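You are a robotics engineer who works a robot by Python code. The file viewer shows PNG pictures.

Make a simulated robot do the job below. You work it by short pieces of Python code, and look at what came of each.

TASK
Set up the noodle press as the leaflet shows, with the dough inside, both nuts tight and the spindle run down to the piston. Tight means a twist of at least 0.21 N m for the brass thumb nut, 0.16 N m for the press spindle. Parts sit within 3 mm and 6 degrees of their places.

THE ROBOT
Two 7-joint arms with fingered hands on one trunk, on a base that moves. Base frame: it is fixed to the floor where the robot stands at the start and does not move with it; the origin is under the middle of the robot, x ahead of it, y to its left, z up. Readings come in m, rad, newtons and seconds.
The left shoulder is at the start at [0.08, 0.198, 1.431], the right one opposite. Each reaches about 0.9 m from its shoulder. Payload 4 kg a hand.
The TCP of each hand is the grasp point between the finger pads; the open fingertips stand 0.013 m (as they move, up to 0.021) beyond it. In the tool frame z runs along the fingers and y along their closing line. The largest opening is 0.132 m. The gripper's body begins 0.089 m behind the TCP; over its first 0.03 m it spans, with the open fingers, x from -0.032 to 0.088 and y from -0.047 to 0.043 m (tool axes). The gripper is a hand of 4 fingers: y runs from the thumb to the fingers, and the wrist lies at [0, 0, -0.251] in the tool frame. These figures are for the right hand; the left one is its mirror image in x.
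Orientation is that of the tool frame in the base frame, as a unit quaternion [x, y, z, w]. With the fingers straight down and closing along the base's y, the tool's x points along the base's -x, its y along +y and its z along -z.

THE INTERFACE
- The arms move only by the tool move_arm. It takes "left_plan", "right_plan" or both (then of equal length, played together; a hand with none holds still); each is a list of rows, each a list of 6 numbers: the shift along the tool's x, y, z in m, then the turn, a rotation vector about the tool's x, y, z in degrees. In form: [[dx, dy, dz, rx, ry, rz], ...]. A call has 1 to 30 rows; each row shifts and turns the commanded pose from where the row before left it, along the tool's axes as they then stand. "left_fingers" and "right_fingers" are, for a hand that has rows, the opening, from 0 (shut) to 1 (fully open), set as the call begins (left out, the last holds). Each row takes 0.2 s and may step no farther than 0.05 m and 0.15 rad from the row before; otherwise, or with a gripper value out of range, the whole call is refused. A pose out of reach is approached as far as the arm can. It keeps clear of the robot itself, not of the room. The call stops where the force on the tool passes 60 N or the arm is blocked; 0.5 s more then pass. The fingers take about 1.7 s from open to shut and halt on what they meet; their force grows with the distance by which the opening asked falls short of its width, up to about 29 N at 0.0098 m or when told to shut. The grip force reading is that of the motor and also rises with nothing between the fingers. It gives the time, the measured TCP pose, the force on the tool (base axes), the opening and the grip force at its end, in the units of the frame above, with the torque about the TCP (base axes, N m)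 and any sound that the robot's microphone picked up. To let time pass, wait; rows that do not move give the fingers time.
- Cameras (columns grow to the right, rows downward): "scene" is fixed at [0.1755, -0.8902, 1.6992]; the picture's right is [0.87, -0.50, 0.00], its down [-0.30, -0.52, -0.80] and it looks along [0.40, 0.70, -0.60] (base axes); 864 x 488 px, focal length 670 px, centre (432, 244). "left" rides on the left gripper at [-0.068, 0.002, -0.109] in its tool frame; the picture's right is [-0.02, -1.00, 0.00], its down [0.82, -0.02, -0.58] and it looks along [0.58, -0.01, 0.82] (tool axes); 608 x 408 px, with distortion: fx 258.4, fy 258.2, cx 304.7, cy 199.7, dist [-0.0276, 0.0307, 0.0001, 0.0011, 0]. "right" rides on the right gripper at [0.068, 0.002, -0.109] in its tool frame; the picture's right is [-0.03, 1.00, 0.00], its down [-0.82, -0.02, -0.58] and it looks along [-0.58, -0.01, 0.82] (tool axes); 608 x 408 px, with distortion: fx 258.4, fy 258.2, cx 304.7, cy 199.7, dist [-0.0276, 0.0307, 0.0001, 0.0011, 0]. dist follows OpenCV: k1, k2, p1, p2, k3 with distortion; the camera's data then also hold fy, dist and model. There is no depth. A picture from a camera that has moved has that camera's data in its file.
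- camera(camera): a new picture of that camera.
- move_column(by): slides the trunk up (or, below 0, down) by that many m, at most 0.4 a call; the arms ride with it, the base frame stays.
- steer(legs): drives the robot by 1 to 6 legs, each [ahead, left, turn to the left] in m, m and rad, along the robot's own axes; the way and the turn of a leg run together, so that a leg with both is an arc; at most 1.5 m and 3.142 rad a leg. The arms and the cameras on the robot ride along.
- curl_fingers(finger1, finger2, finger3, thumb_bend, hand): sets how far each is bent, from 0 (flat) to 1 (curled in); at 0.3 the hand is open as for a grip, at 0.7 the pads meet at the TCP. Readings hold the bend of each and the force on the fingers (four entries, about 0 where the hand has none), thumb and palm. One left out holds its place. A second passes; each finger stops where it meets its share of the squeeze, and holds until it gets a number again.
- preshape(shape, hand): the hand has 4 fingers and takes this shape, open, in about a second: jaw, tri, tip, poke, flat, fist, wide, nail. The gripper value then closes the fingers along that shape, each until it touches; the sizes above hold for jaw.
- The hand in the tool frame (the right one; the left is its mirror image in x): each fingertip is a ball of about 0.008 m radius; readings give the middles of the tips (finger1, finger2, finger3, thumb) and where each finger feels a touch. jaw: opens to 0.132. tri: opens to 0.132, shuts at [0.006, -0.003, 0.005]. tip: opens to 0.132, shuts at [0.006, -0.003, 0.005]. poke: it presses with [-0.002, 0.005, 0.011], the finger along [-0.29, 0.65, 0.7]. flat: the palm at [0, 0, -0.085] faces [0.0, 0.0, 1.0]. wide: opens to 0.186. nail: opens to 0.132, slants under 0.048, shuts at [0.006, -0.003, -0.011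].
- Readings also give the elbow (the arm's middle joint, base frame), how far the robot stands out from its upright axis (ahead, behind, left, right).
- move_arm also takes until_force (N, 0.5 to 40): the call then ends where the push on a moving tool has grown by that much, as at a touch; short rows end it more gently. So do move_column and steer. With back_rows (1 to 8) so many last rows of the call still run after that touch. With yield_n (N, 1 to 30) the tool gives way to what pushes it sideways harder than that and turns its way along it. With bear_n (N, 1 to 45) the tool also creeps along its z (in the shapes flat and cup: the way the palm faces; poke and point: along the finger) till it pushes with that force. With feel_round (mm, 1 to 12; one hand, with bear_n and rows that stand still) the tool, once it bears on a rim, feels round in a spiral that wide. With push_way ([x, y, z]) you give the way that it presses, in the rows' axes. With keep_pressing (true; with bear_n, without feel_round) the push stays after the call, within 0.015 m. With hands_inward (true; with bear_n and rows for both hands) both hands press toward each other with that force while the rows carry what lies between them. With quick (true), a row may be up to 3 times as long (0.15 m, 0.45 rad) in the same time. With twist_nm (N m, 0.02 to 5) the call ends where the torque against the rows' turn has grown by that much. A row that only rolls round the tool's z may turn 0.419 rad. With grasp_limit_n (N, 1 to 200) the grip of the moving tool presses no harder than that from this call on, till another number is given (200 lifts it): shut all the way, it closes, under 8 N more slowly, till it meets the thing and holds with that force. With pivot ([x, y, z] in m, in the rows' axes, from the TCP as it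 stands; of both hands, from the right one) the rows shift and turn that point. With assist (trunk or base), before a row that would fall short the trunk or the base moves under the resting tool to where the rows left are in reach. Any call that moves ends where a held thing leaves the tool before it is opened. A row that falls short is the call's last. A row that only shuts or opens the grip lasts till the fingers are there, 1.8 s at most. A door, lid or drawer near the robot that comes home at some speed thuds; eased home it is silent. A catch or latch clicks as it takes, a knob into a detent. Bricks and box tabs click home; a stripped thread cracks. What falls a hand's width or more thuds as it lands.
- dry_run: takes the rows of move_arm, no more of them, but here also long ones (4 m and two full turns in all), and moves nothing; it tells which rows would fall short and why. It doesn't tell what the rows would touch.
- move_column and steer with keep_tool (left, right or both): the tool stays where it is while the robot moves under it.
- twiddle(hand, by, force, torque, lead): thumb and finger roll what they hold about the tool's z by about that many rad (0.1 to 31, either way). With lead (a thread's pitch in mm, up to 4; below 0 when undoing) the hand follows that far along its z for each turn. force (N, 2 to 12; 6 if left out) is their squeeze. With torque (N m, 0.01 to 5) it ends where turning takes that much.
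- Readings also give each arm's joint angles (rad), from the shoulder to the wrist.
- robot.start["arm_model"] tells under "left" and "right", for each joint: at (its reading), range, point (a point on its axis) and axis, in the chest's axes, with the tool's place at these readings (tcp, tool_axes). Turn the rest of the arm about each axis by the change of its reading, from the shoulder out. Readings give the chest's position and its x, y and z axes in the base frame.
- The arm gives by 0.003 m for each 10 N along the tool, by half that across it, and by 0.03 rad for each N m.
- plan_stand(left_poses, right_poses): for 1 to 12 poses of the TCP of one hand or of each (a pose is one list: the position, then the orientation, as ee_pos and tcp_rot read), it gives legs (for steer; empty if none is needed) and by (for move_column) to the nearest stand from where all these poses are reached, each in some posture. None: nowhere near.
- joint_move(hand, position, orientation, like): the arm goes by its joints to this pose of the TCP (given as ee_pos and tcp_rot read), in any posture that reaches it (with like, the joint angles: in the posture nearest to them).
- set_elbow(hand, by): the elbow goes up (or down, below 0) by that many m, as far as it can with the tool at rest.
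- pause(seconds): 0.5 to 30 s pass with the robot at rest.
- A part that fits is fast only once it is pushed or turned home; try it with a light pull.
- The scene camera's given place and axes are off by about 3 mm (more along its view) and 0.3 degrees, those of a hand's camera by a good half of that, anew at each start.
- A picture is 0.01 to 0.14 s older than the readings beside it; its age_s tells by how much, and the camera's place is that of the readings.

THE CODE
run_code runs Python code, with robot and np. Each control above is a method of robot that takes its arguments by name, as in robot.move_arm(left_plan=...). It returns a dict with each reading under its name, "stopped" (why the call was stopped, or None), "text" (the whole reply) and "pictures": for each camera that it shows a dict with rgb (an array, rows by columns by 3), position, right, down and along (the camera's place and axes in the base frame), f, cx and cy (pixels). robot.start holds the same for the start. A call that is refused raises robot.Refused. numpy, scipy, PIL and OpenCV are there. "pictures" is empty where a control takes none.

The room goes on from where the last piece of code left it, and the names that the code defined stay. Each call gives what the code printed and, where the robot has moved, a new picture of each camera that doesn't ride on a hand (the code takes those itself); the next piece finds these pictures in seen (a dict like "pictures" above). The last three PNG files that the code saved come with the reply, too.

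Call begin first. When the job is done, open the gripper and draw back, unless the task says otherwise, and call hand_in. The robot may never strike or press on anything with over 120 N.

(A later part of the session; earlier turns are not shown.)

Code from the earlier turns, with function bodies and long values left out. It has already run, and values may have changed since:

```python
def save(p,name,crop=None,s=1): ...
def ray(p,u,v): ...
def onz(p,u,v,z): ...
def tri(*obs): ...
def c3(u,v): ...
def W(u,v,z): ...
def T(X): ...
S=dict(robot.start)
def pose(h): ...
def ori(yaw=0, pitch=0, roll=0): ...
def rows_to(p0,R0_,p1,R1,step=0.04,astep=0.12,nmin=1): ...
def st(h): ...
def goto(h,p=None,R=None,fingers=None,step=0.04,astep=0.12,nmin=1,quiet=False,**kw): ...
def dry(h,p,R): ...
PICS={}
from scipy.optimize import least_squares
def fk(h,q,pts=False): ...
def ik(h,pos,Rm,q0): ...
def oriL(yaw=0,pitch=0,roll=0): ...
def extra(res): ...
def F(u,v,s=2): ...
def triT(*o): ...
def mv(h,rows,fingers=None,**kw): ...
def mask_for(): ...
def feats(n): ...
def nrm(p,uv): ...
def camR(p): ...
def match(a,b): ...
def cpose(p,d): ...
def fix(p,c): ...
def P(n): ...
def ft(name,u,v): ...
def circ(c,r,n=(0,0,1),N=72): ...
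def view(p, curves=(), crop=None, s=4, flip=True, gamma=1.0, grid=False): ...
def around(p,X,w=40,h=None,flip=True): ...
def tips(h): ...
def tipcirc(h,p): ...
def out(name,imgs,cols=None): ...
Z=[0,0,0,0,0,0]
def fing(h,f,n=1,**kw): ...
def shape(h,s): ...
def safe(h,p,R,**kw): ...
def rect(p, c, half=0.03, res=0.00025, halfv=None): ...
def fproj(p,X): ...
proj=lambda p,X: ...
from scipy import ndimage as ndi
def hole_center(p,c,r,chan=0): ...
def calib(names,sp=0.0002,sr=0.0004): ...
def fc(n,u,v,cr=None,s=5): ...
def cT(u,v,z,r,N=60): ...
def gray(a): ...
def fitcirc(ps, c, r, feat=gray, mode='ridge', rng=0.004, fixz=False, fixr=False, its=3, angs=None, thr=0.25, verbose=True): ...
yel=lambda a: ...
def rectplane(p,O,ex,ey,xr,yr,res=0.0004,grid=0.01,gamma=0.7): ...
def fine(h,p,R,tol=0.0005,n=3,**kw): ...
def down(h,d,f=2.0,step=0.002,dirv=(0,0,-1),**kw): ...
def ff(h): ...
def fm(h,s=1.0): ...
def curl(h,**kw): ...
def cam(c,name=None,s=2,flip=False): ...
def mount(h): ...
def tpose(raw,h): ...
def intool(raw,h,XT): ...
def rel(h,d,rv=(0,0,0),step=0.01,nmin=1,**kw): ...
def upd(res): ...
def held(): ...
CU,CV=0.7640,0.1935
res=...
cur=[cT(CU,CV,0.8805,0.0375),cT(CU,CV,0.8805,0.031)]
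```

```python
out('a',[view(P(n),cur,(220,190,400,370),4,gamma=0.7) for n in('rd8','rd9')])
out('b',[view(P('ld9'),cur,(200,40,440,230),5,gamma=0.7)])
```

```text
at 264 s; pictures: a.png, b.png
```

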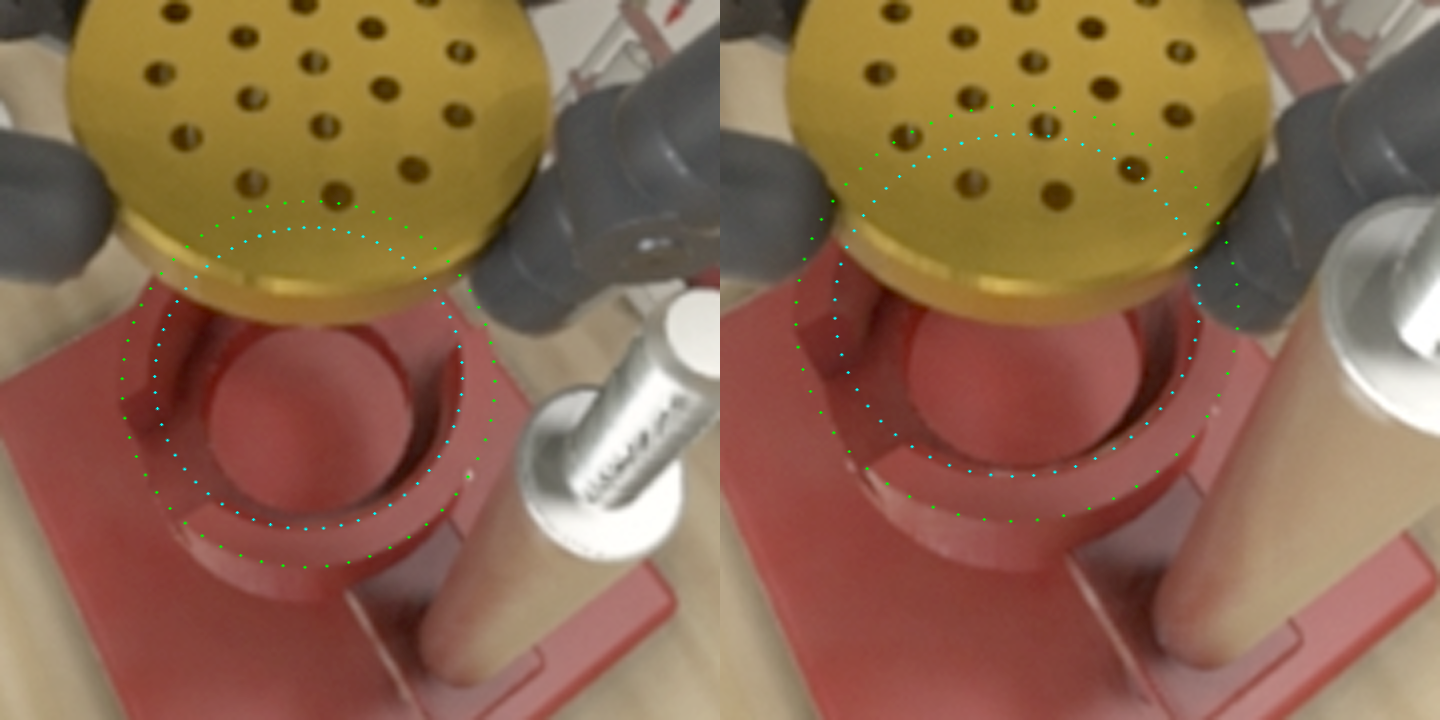

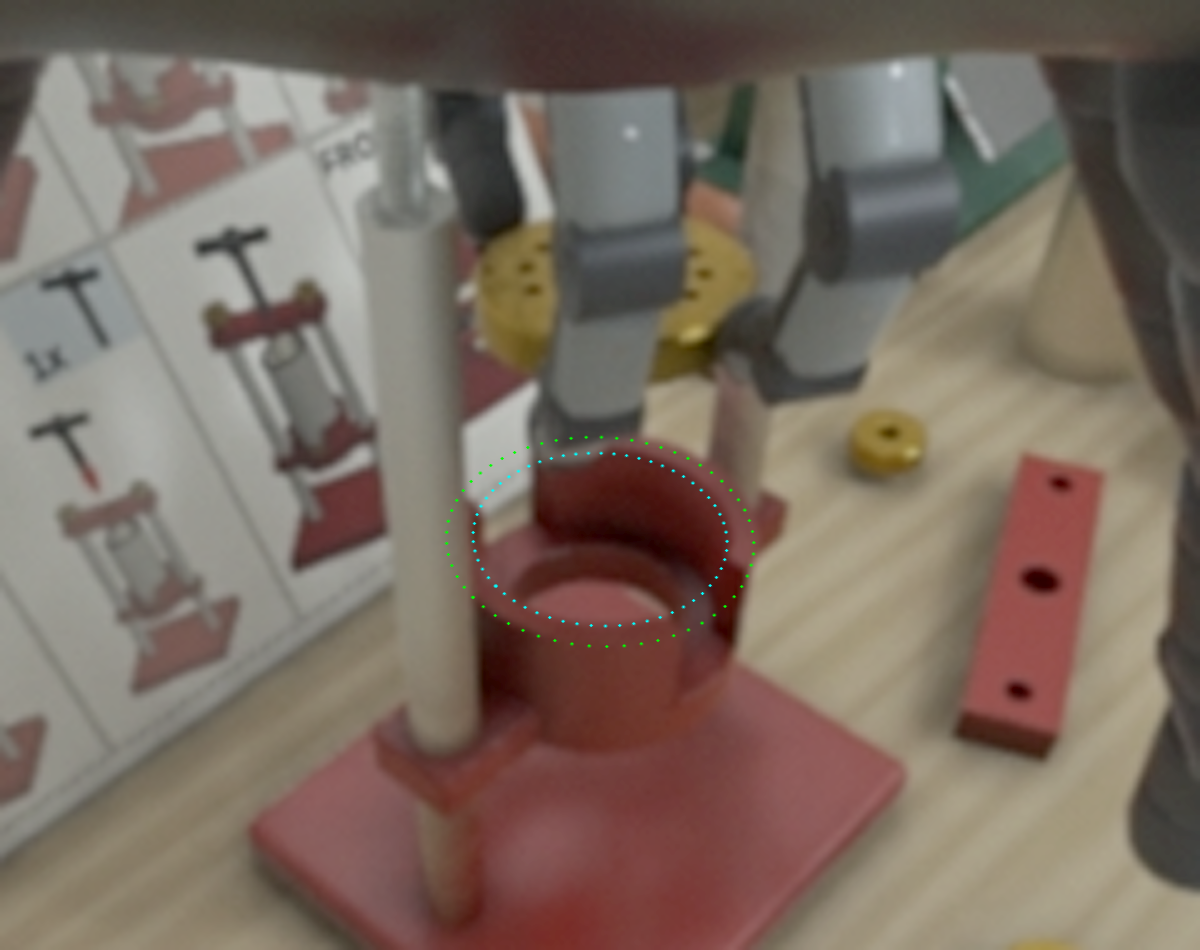

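```python
def die_holes(p):
    a=p['rgb'].astype(np.float32); y=ndi.gaussian_filter(yel(p['rgb']),1)
    g=a[...,0]; m=(y>0.3)&(g>60); lab,n=ndi.label(ndi.binary_opening(m,iterations=2))
    best=None
    for k in range(1,n+1):
        mm=ndi.binary_fill_holes(lab==k); c=np.array(ndi.center_of_mass(mm))[::-1]
        if mm.sum()>1500 and (best is None or np.linalg.norm(c-[305,180])<best[0]): best=(np.linalg.norm(c-[305,180]),mm)
    mm=ndi.binary_erosion(best[1],iterations=5)
    bg=ndi.grey_closing(g,size=(13,13)); d=(bg-g)/bg*mm
    lab,n=ndi.label(ndi.binary_closing(d>0.2,iterations=1)); pts=[]
    for k in range(1,n+1):
        if (lab==k).sum()>=5:
            M=ndi.binary_fill_holes(lab==k); w=np.clip(d/0.35,0,1)*ndi.binary_dilation(M); w=np.maximum(w,M*1.0*ndi.binary_erosion(M)); pts.append(np.array(ndi.center_of_mass(w))[::-1])
    return np.array(pts)
h=die_holes(P('rd5')); Q=np.array([T(onz(P('rd5'),*x,0.770)) for x in h]); c=Q.mean(0); rr=np.linalg.norm(Q-c,axis=1); print(len(h),np.sort(rr).round(4))
RO=np.mean(rr[rr>0.015]); RI=np.mean(rr[(rr>0.005)&(rr<0.015)]); print(RO,RI)
def die_pose(raw,h):
    p=fix(raw,h[0]); pts=die_holes(p); p0,R=tpose(raw,h)
    o=R.inv().apply(p['position']-p0); D=R.inv().apply(nrm(p,pts)@camR(p).T)
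    def res(x):
        n=np.array([x[3],x[4],1.]);n/=np.linalg.norm(n); Q=o+D*(((x[:3]-o)@n)/(D@n))[:,None]; r_=np.linalg.norm(Q-x[:3],axis=1)
        e=np.where(r_>0.015,r_-RO,r_-RI); k=np.argmin(r_); e=np.r_[np.delete(e,k),(Q[k]-x[:3])[:2]]; return e*1000
    s=least_squares(res,[0,0,-0.012,0,0],loss='soft_l1',f_scale=0.2,x_scale=[1e-3]*3+[.02]*2)
    print(len(pts),'die in tool',s.x.round(4),'res',np.median(abs(s.fun)).round(2)); return s.x
for n in('rd7','rd8','rd9'):
    x=die_pose(PICS[n],'right'); print('  cup in tool',intool(PICS[n],'right',(CU,CV,0.8805)))
```

```text
11 [0.0045 0.0046 0.0103 0.0116 0.0117 0.0119 0.012  0.0156 0.0156 0.0196 0.0196]
0.01759065097393502 0.011505478359467467
24 die in tool [ 0.0446 -0.001  -0.053  -1.1752 -1.1531] res 1.26
  cup in tool [-0.0005  0.0027  0.1656]
26 die in tool [ 0.0512 -0.0015 -0.0602 -0.5742  1.5165] res 1.04
  cup in tool [-0.0014  0.0029  0.0961]
27 die in tool [ 0.0446 -0.0009 -0.0519 -0.6756  0.5108] res 1.07
  cup in tool [-0.001   0.0041  0.0568]
at 264 s; pictures: none, as the robot has not moved
```

```python
def fpx(pts,cr,s): return np.array([[607-(cr[0]+(u+.5)/s-.5),407-(cr[1]+(v+.5)/s-.5)] for u,v in pts])
h=fpx([(530,500),(516,430),(555,433),(588,454),(607,487),(606,526),(583,561),(545,579),(501,575),(466,551),(451,513),(456,475),(480,445),(522,464),(559,476),(567,513),(537,538),(498,525),(492,488)],(130,100),3)
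Q=np.array([T(onz(P('rd5'),*x,0.770)) for x in h]); rr=np.linalg.norm(Q-Q.mean(0),axis=1); RO=rr[1:13].mean();RI=rr[13:].mean(); print(RO,RI)
HP=fpx([(314,62),(177,12),(160,73),(186,137),(252,184),(337,196),(414,170),(459,115),(460,52),(244,37),(252,98),(325,127),(385,89),(372,28)],(220,190),4)
die_holes=lambda p:HP
x=die_pose(PICS['rd9'],'right')
print(mount('right'))
```

```text
0.018028562406751877 0.009024426439699296
14 die in tool [-0.0007  0.0004 -0.009   0.0019  0.0883] res 0.03
(array([ 0.0684,  0.0008, -0.1091]), Rotation.from_matrix(array([[-0.0254, -0.8156, -0.5781],
                            [ 0.9997, -0.0204, -0.0151],
                            [ 0.0005, -0.5783,  0.8158]])))
at 264 s; pictures: none, as the robot has not moved
```

```python
res=down('right',-0.112,3.0,0.005)
r_=safe('right',W(0.63,0.13,1.05),ori(57.5),step=0.012); cam('right')
if r_ is not None and held():
    r_=safe('right',W(0.622,0.158,0.88),ori(57.5),step=0.012)
ff('right'); PICS['rn1']=cam('right'); PICS['ln1']=cam('left')
out('a',[view(P('rn1'),[cT(0.622,0.158,0.774,0.015)],None,2,gamma=0.8)]);out('b',[view(P('ln1'),[cT(0.622,0.158,0.774,0.015)],None,2,gamma=0.8)]); print(T(S['right_elbow']))
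```

```text
right t=269.5 T [0.7635 0.1901 1.0481] zax [ 0.0045 -0.0004 -1.    ] yaw 57.0 F [-0.1 -0.5 -2. ] M [0.005 0.019 0.01 ] gap 0.0427 grip 5.9 stop None
right t=273.2 T [0.6303 0.1308 1.0516] zax [-0.0022 -0.0052 -1.    ] yaw 57.5 F [ 0.1 -0.6 -1.4] M [ 0.005 -0.022  0.01 ] gap 0.0428 grip 5.9 stop None
right t=276.8 T [0.6238 0.1583 0.879 ] zax [ 0.0007 -0.0019 -1.    ] yaw 57.5 F [-0.8  0.2 -1.9] M [ 0.012  0.007 -0.01 ] gap 0.0427 grip 6.2 stop None
right tips [[0.0183, 0.0306, -0.011], [-0.0181, 0.0262, 0.0057], [-0.0193, -0.0277, -0.011], [0.019, -0.0244, 0.0072]] ff [3.1, 2.7, 1.6, 0.0, 4.7, 0.0] bend [0.6, 0.59, 0.62, 0.62]
[ 0.4061 -0.0625  1.1455]
at 277 s; pictures: scene, a.png, b.png
```

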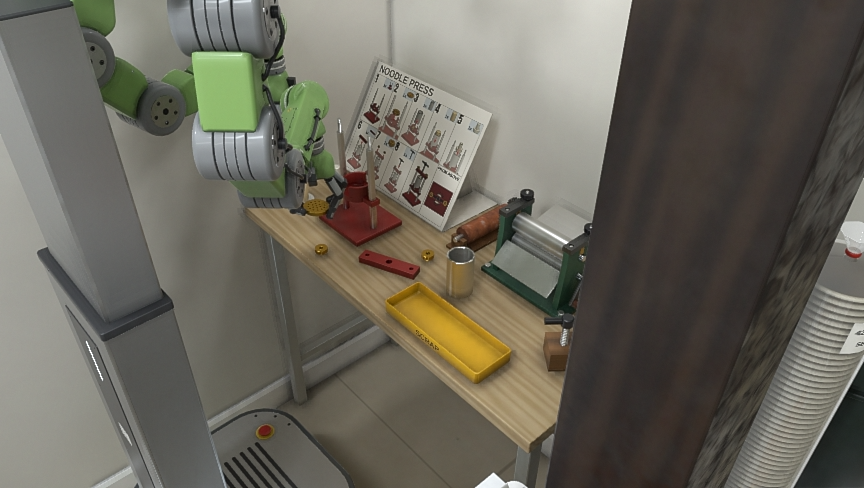

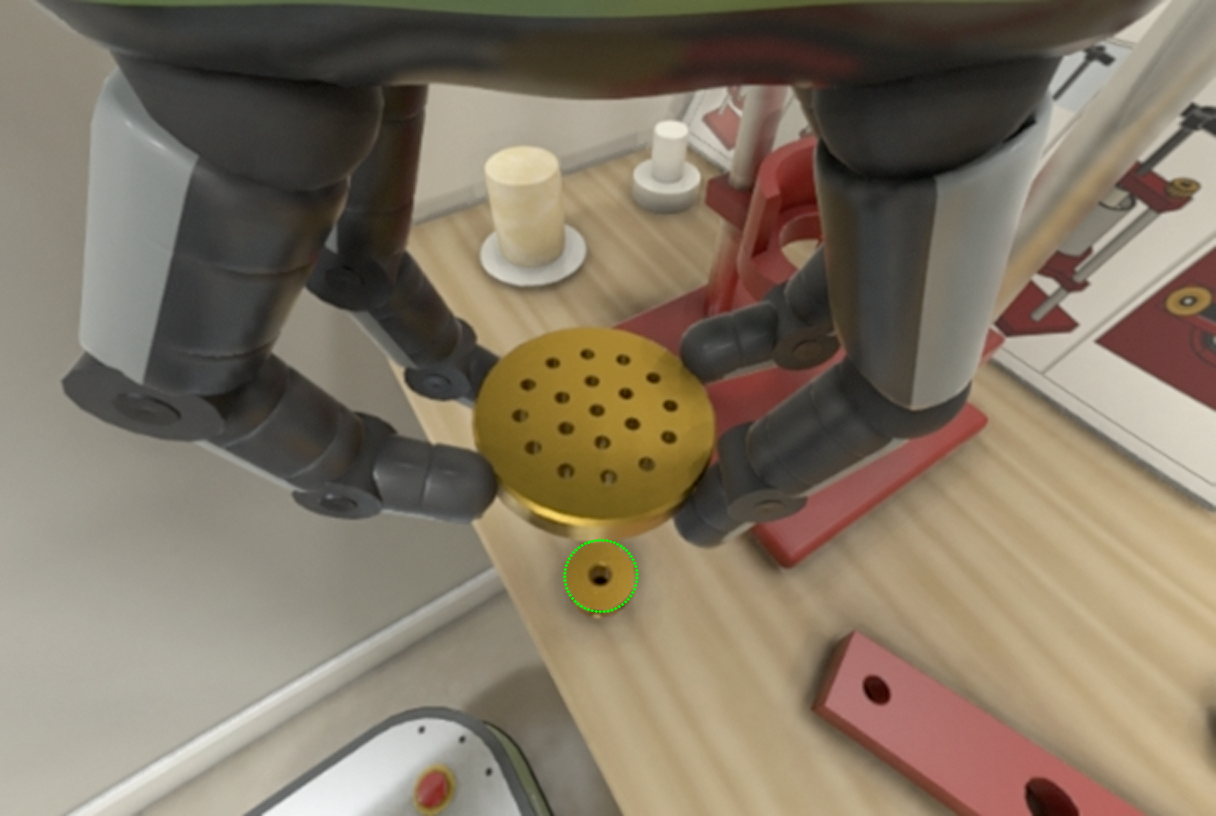

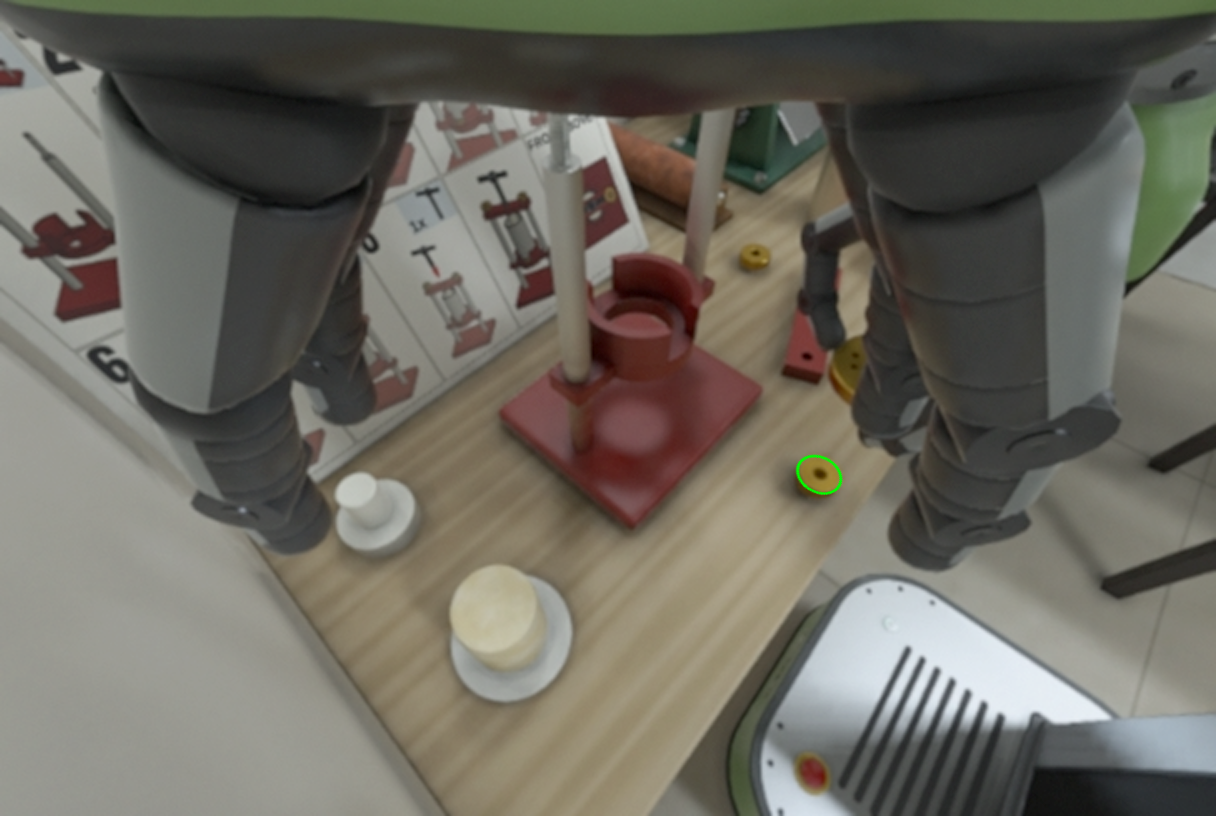

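```python
d=intool(PICS['rn1'],'right',T(onz(P('rn1'),*F(600,574),0.774))); print(d)
rel('right',[d[0]+0.0007,d[1]-0.0004,0.0])
res=down('right',0.09,3.0,0.004)
if not res['stopped']: res=down('right',0.02,1.5,0.001)
ff('right'); print(S['right_touch'])
out('a',[view(fix(cam('right'),'r'),[],(150,100,460,320),3,gamma=0.7),view(fix(cam('left'),'l'),[],(340,170,480,300),5,gamma=0.7)])
```

```text
[0.0007 0.0006 0.1044]
right t=277.1 T [0.622  0.1582 0.8795] zax [ 0.  0. -1.] yaw 57.5 F [-0.4  0.6 -3.1] M [ 0.01  -0.002  0.   ] gap 0.0427 grip 6.1 stop None
right t=282.3 T [0.6232 0.1563 0.7918] zax [ 0.0007 -0.0019 -1.    ] yaw 57.5 F [ 0.2 -0.9 -1.8] M [-0.017  0.014 -0.01 ] gap 0.0427 grip 5.8 stop None
  >> ["stopped in row 17 (right hand): the force on the tool changed by as much as was asked; the commanded pose now lies on the row's line, as far along as the tool got"]
right t=286.1 T [0.623  0.158  0.7778] zax [ 0.0008 -0.0019 -1.    ] yaw 57.6 F [ 0.2 -0.1 -2.4] M [ 0.007 -0.012 -0.02 ] gap 0.0426 grip 6.3 stop stopped in row 17 (right hand): the force on the tool changed by as much as was asked; the commanded pose now lies on the row's line, as far along as the tool got
right tips [[0.0183, 0.0306, -0.011], [-0.0174, 0.0251, 0.006], [-0.0193, -0.0277, -0.011], [0.019, -0.0244, 0.0072]] ff [3.3, 2.7, 1.9, 0.0, 4.8, 0.0] bend [0.6, 0.59, 0.62, 0.62]
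[[0.0147, 0.0253, -0.0102], [-0.0159, 0.0263, -0.0024], [-0.0151, -0.0243, -0.0045], [0.0167, -0.0211, 0.0008]]
at 286 s; pictures: scene, a.png
```

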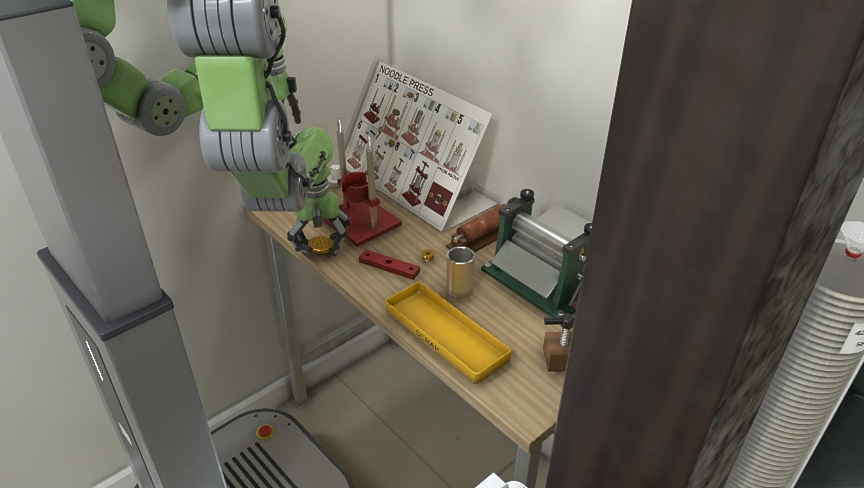

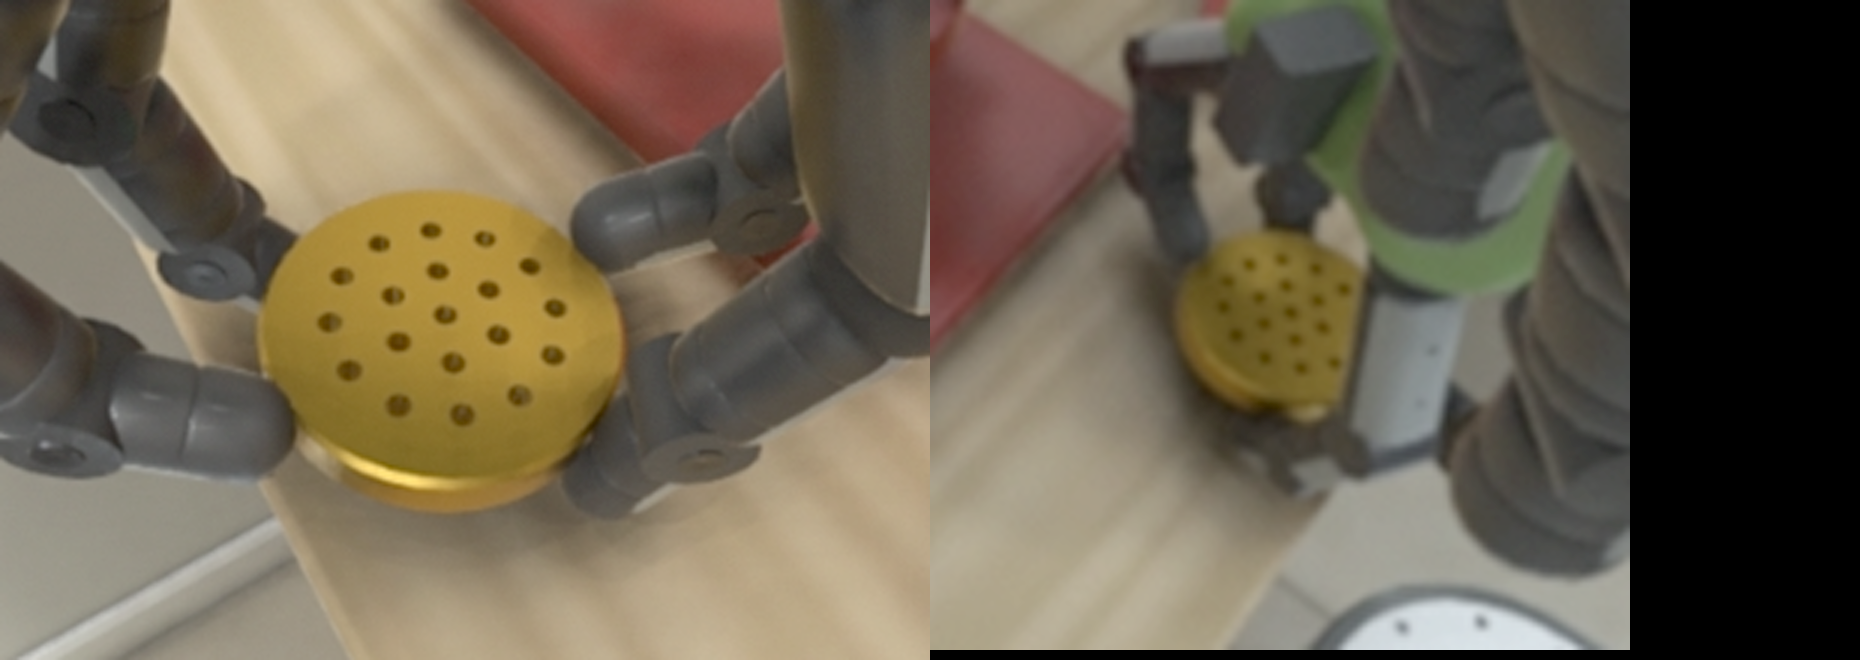

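```python
fing('right',0.62); ff('right'); st('right')
PICS['rn2']=cam('right')
out('a',[view(P('rn2'),[],(150,100,460,320),3,gamma=0.7),view(fix(cam('left'),'l'),[],(340,170,480,300),5,gamma=0.7)])
```

```text
right tips [[0.0179, 0.0487, 0.0062], [-0.0181, 0.0489, 0.0049], [-0.0183, -0.0489, 0.0051], [0.0188, -0.0487, 0.0047]] ff [0.0, 0.1, 0.1, 0.0, 0.0, 0.1] bend [0.45, 0.45, 0.45, 0.45]
right t=288.4 T [0.6236 0.1583 0.778 ] zax [ 0.  0. -1.] yaw 57.5 F [0.5 0.1 0.2] M [ 0.007 -0.012 -0.03 ] gap 0.0826 grip 0.2 stop None
at 288 s; pictures: scene, a.png
```

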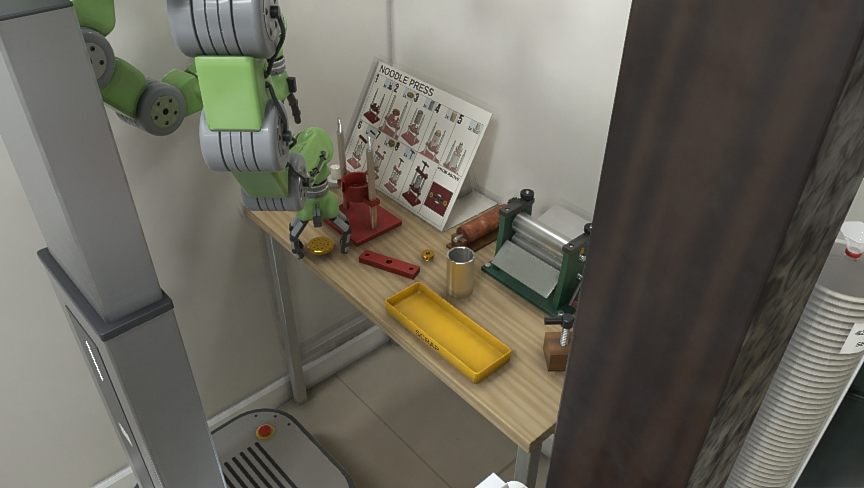

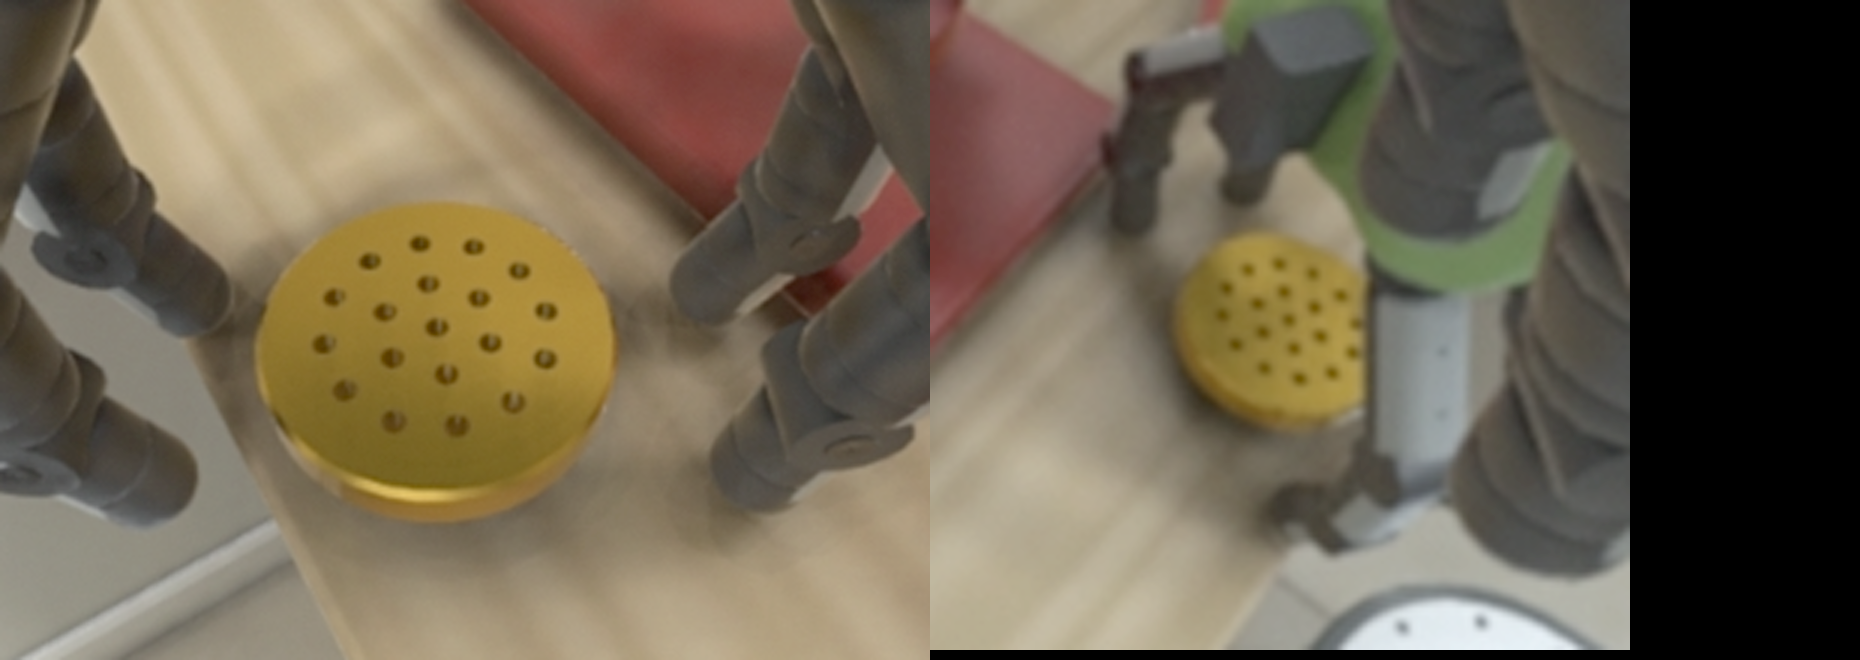

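```python
HP=fpx([(437,327),(420,243),(474,247),(520,270),(546,311),(546,359),(513,401),(457,425),(393,421),(345,390),(324,344),(334,297),(370,261),(429,284),(479,298),(490,342),(446,374),(392,357),(385,312)],(150,100),3)
x=die_pose(PICS['rn2'],'right')
rel('right',[x[0],x[1],-0.025])
shape('right','jaw'); fing('right',0.47)
rel('right',[0,0,0.025+x[2]+0.005-0.005],step=0.005)
res=mv('right',[Z]*3,0.0,grasp_limit_n=10); st('right'); ff('right');print(S['right_touch'])
rel('right',[0,0,-0.004],step=0.002); fm('right',3); ff('right');print(S['right_touch'],S['right_mean force'])
PICS['rn3']=cam('right')
out('a',[view(P('rn3'),[],(150,100,460,320),3,gamma=0.7),view(fix(cam('left'),'l'),[],(340,170,480,300),5,gamma=0.7)])
```

```text
19 die in tool [-0.0004  0.0019 -0.0068  0.0019 -0.0055] res 0.06
right t=289.3 T [0.6227 0.1591 0.8033] zax [ 0.0045 -0.0004 -1.    ] yaw 57.5 F [-0.2 -0.6  0.2] M [ 0.022  0.005 -0.03 ] gap 0.0826 grip 0.0 stop None
right t=293.3 T [0.6216 0.1589 0.7855] zax [ 0.0026 -0.0011 -1.    ] yaw 57.5 F [ 0.2 -0.5 -0.1] M [-0.053 -0.008  0.01 ] gap 0.0619 grip 0.1 stop None
right t=295.1 T [0.6215 0.159  0.7854] zax [ 0.0026 -0.0011 -1.    ] yaw 57.5 F [ 0.2 -0.3 -0.7] M [-0.014 -0.017  0.   ] gap 0.0425 grip 9.5 stop None
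right tips [[0.018, 0.0293, 0.0049], [-0.0182, 0.0295, 0.0055], [-0.0184, -0.0284, 0.0045], [0.0186, -0.0275, 0.0049]] ff [8.3, 8.8, 8.0, 0.1, 8.5, 0.0] bend [0.57, 0.57, 0.58, 0.57]
[[0.0163, 0.0258, 0.0049], [-0.0157, 0.0245, 0.0053], [-0.0165, -0.0239, 0.0048], [0.0158, -0.0232, 0.005]]
right t=296.0 T [0.6213 0.1579 0.7885] zax [ 0.0019  0.0007 -1.    ] yaw 57.4 F [-0.2 -0.1 -1.1] M [-0.019  0.005 -0.02 ] gap 0.0425 grip 9.7 stop None
right tips [[0.018, 0.0293, 0.0049], [-0.0182, 0.0295, 0.0055], [-0.0184, -0.0284, 0.0045], [0.0186, -0.0275, 0.0049]] ff [8.3, 8.8, 8.1, 0.1, 8.5, 0.0] bend [0.57, 0.57, 0.58, 0.57]
[[0.016, 0.0249, 0.0049], [-0.0164, 0.0248, 0.005], [-0.0163, -0.0241, 0.0049], [0.0166, -0.0229, 0.005]] [0.07, -0.14, -2.22]
at 299 s; pictures: scene, a.png
```

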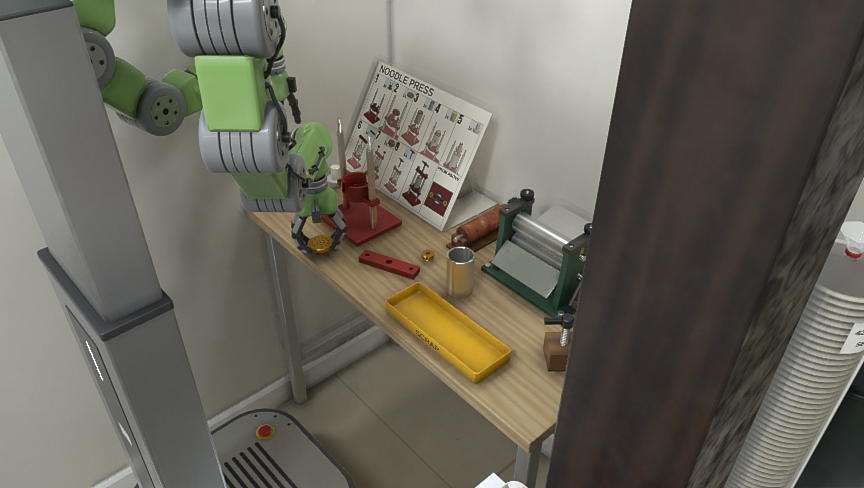

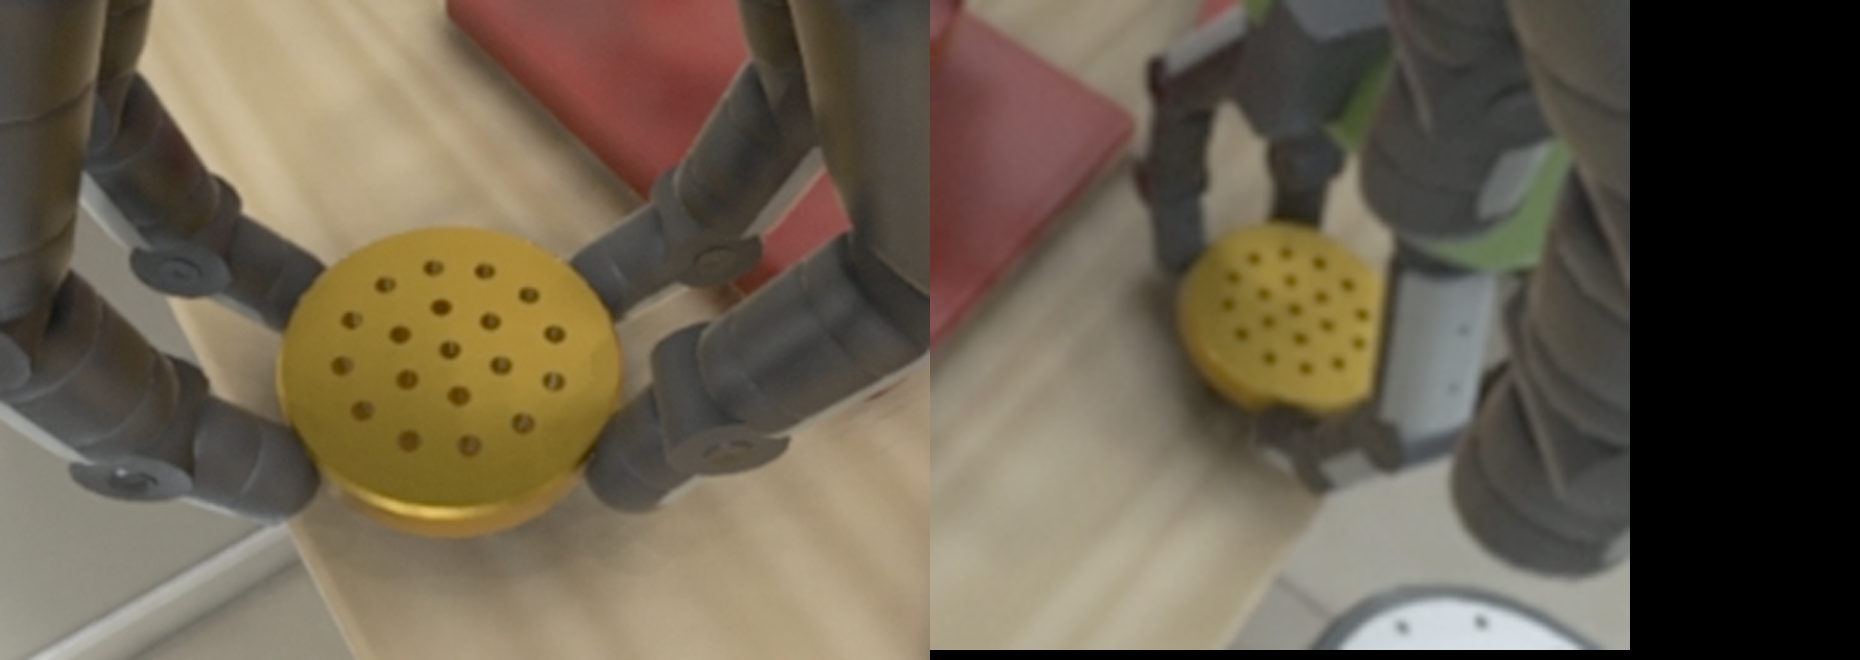

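```python
HP=fpx([(450,350),(434,268),(485,271),(529,295),(555,334),(554,381),(523,423),(470,445),(409,441),(363,410),(343,366),(352,320),(386,285),(441,307),(491,321),(501,365),(459,396),(407,379),(400,334)],(150,100),3)
xdie=die_pose(PICS['rn3'],'right')
for tgt,stp in(((0.622,0.155,0.83),0.006),((0.64,0.14,1.05),0.015),((CU,CV,1.05),0.012)):
    r_=safe('right',W(*tgt),ori(57.5),step=stp); cam('right')
    if r_ is None or not held(): break
ff('right')
if r_ is not None and held():
    res=down('right',0.075,3.0,0.005); PICS['rd10']=cam('right'); print(intool(PICS['rd10'],'right',(CU,CV,0.8805)))
    if held():
        res=down('right',0.045,3.0,0.005); PICS['rd11']=cam('right'); print(intool(PICS['rd11'],'right',(CU,CV,0.8805)))
ff('right')
cur=[cT(CU,CV,0.8805,0.0375),cT(CU,CV,0.8805,0.0305)]
out('a',[view(P(n),cur,(220,160,400,370),4,gamma=0.7) for n in('rd10','rd11')])
```

```text
19 die in tool [ 0.0103  0.0002 -0.0254 -0.3383  0.5097] res 1.13
right t=300.8 T [0.6219 0.1559 0.8292] zax [ 0.0019  0.0007 -1.    ] yaw 57.4 F [-0.2  0.4 -1.9] M [ 0.025 -0.026 -0.03 ] gap 0.0425 grip 10.2 stop None
right t=304.2 T [0.6407 0.139  1.0503] zax [ 0.0008 -0.0019 -1.    ] yaw 57.9 F [ 0.1  1.2 -2.1] M [-0.017  0.014  0.   ] gap 0.0425 grip 10.4 stop None
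right t=307.2 T [0.7632 0.1942 1.0499] zax [ 0.0019  0.0007 -1.    ] yaw 57.3 F [ 0.4  0.9 -1.5] M [-0.019  0.005 -0.02 ] gap 0.0426 grip 10.1 stop None
right tips [[0.018, 0.0293, 0.0049], [-0.0178, 0.0291, 0.0052], [-0.018, -0.0287, 0.0046], [0.0181, -0.0281, 0.005]] ff [8.5, 9.8, 8.8, 0.1, 9.9, 0.1] bend [0.57, 0.57, 0.58, 0.57]
right t=310.7 T [0.7638 0.1935 0.976 ] zax [ 0.0019  0.0007 -1.    ] yaw 57.4 F [-0.3 -0.1 -2.2] M [ 0.003 -0.073  0.01 ] gap 0.0425 grip 10.6 stop None
[-0.0005 -0.0007  0.0948]
right t=313.0 T [0.7644 0.1933 0.9291] zax [ 0.0019  0.0007 -1.    ] yaw 57.4 F [ 0.3  0.1 -2.3] M [ 0.025 -0.026  0.01 ] gap 0.043 grip 9.6 stop None
[ 0.0006 -0.0011  0.0493]
right tips [[0.018, 0.0293, 0.0049], [-0.0176, 0.0295, 0.0051], [-0.0176, -0.0285, 0.0048], [0.0181, -0.0281, 0.005]] ff [8.5, 9.8, 8.8, 0.0, 9.3, 0.1] bend [0.57, 0.57, 0.58, 0.57]
at 313 s; pictures: scene, a.png
```

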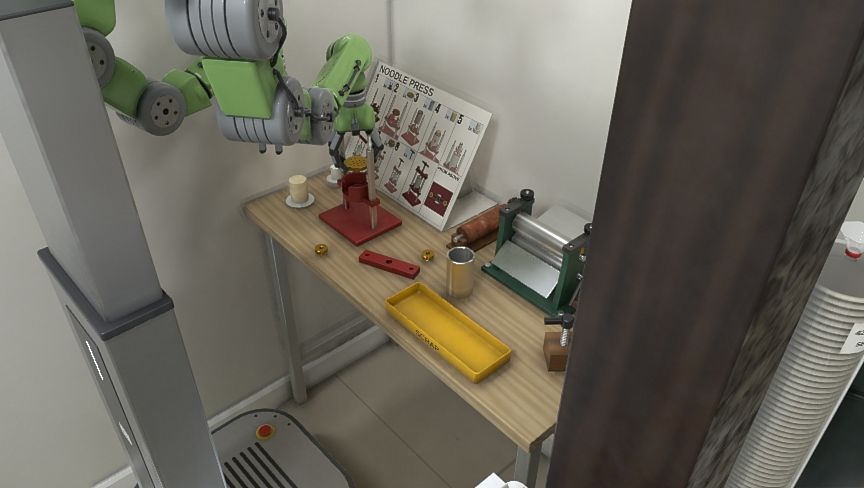

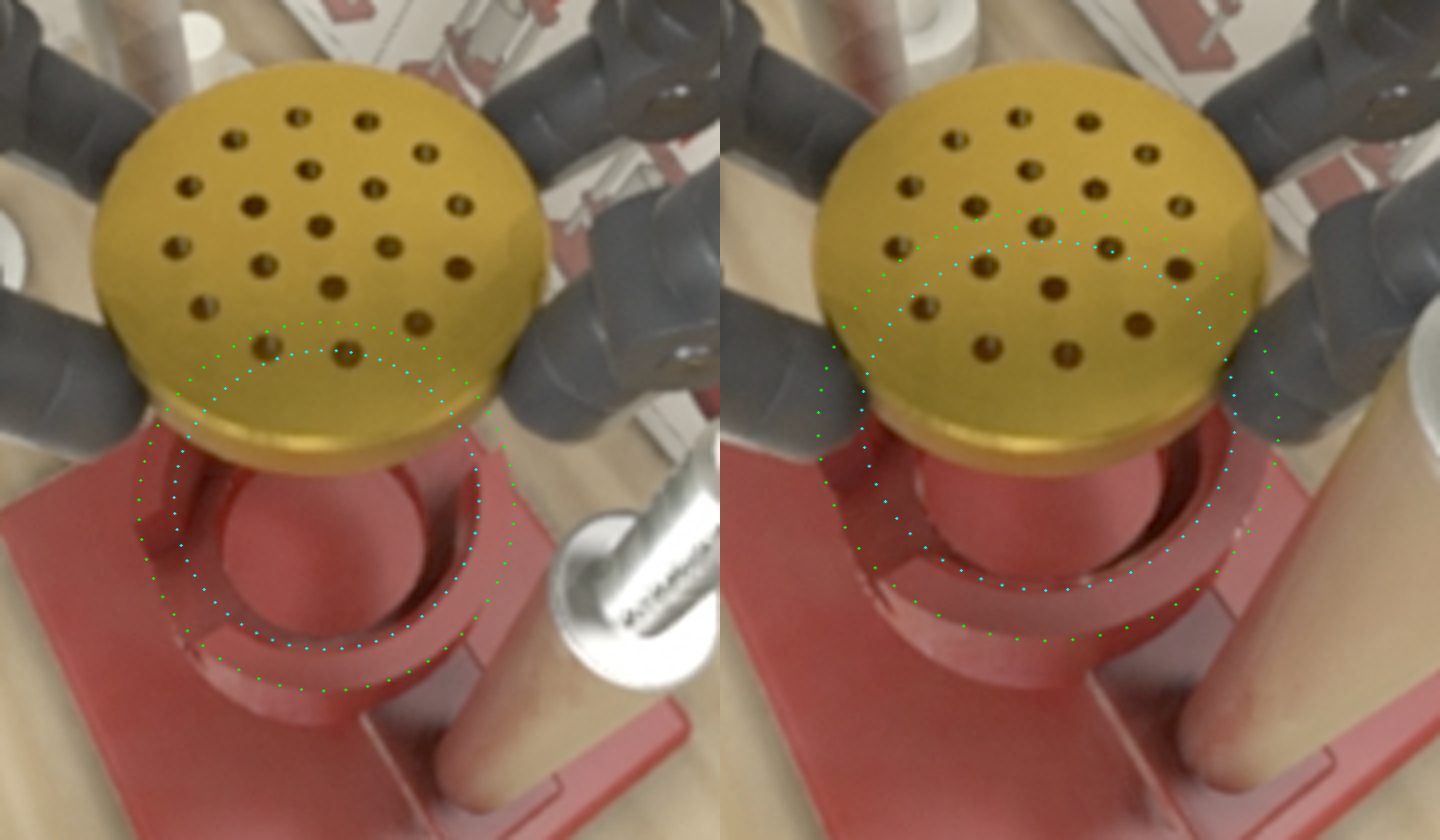

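```python
def die_pose(raw,h,pts,z0=0.0):
    p=fix(raw,h[0]); p0,R=tpose(raw,h)
    o=R.inv().apply(p['position']-p0); D=R.inv().apply(nrm(p,pts)@camR(p).T)
    rad=np.array([0]+[RO]*12+[RI]*6)
    def res(x):
        n=np.array([x[3],x[4],1.]);n/=np.linalg.norm(n); Q=o+D*(((x[:3]-o)@n)/(D@n))[:,None]; r_=np.linalg.norm(Q-x[:3],axis=1)
        return np.r_[(r_-rad)[1:],(Q[0]-x[:3])[:2]]*1000
    s=least_squares(res,[0,0,z0,0,0],x_scale=[1e-3]*3+[.02]*2)
    print('die in tool',s.x.round(4),'res',np.median(abs(s.fun)).round(2)); return s.x
xdie=die_pose(PICS['rn3'],'right',HP)
def toolfit(raw,h,cT_,r,feat,mode,angs=None,rng=0.002,fixr=False):
    x=fitcirc([fix(raw,h[0])],cT_,r,feat,mode,rng=rng,fixz=True,fixr=fixr,angs=angs); print('  in tool',intool(raw,h,x[:3])); return x
for n in('rd7','rd8','rd9','rd10','rd11'):
    x=toolfit(PICS[n],'right',(CU,CV,0.8805),0.030,gray,'up',angs=np.r_[215:330:3])
```

```text
die in tool [-0.0006 -0.0002  0.0001  0.001  -0.0071] res 0.05
fit [0.7647 0.195  0.8805 0.0324] n 39 med res mm 0.13
  in tool [-0.0021  0.003   0.1655]
fit [0.7638 0.1957 0.8805 0.0327] n 39 med res mm 0.23
  in tool [-0.0031  0.0043  0.096 ]
fit [0.7629 0.1949 0.8805 0.0314] n 31 med res mm 0.16
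  in tool [-0.0017  0.0058  0.0567]
fit [0.7635 0.1951 0.8805 0.0322] n 38 med res mm 0.16
  in tool [-0.0015  0.0007  0.0948]
fit [0.7635 0.2023 0.8805 0.0373] n 34 med res mm 0.50
  in tool [-0.0065  0.0042  0.0493]
at 313 s; pictures: none, as the robot has not moved
```

```python
rel('right',[0.0005,-0.0006,0])
res=down('right',0.032,2.0,0.003)
ims=[view(fix(cam('right'),'r'),[],(200,140,410,320),4,gamma=0.7)]
if held():
    for i in range(4):
        res=curl('right',finger2=0.40,thumb_bend=0.40)
        t_=np.array(S['right_fingertips'])
        if t_[1,1]>0.052 and t_[3,1]<-0.052: break
PICS['rd12']=cam('right')
ims.append(view(P('rd12'),[],(200,140,410,320),4,gamma=0.7)); out('a',ims)
out('b',[view(fix(cam('left'),'l'),[],(240,60,400,220),6,gamma=0.7)])
```

```text
right t=313.7 T [0.7641 0.192  0.93  ] zax [ 0.0019  0.0007 -1.    ] yaw 57.4 F [ 0.3 -0.4 -2.6] M [ 0.027 -0.017 -0.03 ] gap 0.043 grip 10.2 stop None
right t=316.5 T [0.7637 0.1938 0.8978] zax [ 0.0019  0.0007 -1.    ] yaw 57.4 F [-0.4 -0.8 -2.3] M [ 0.088 -0.021  0.   ] gap 0.0426 grip 9.8 stop None
right tips [[0.018, 0.0296, 0.005], [-0.0177, 0.0414, 0.0067], [-0.0176, -0.0285, 0.0048], [0.0185, -0.0534, 0.0061]] ff [3.9, 0.0, 4.0, 0.1, 0.0, 0.0] bend [0.57, 0.49, 0.57, 0.45]
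 touch [[0.015, 0.0239, 0.0052], None, [-0.0151, -0.0237, 0.0056], None] None []
right tips [[0.018, 0.0296, 0.005], [-0.0183, 0.0546, 0.0057], [-0.0176, -0.0285, 0.0048], [0.0183, -0.0599, 0.005]] ff [4.0, 0.0, 4.0, 0.0, 0.1, 0.0] bend [0.57, 0.41, 0.57, 0.42]
 touch [[0.0149, 0.0243, 0.0055], None, [-0.0151, -0.0241, 0.0046], None] None []
at 319 s; pictures: scene, a.png, b.png
```

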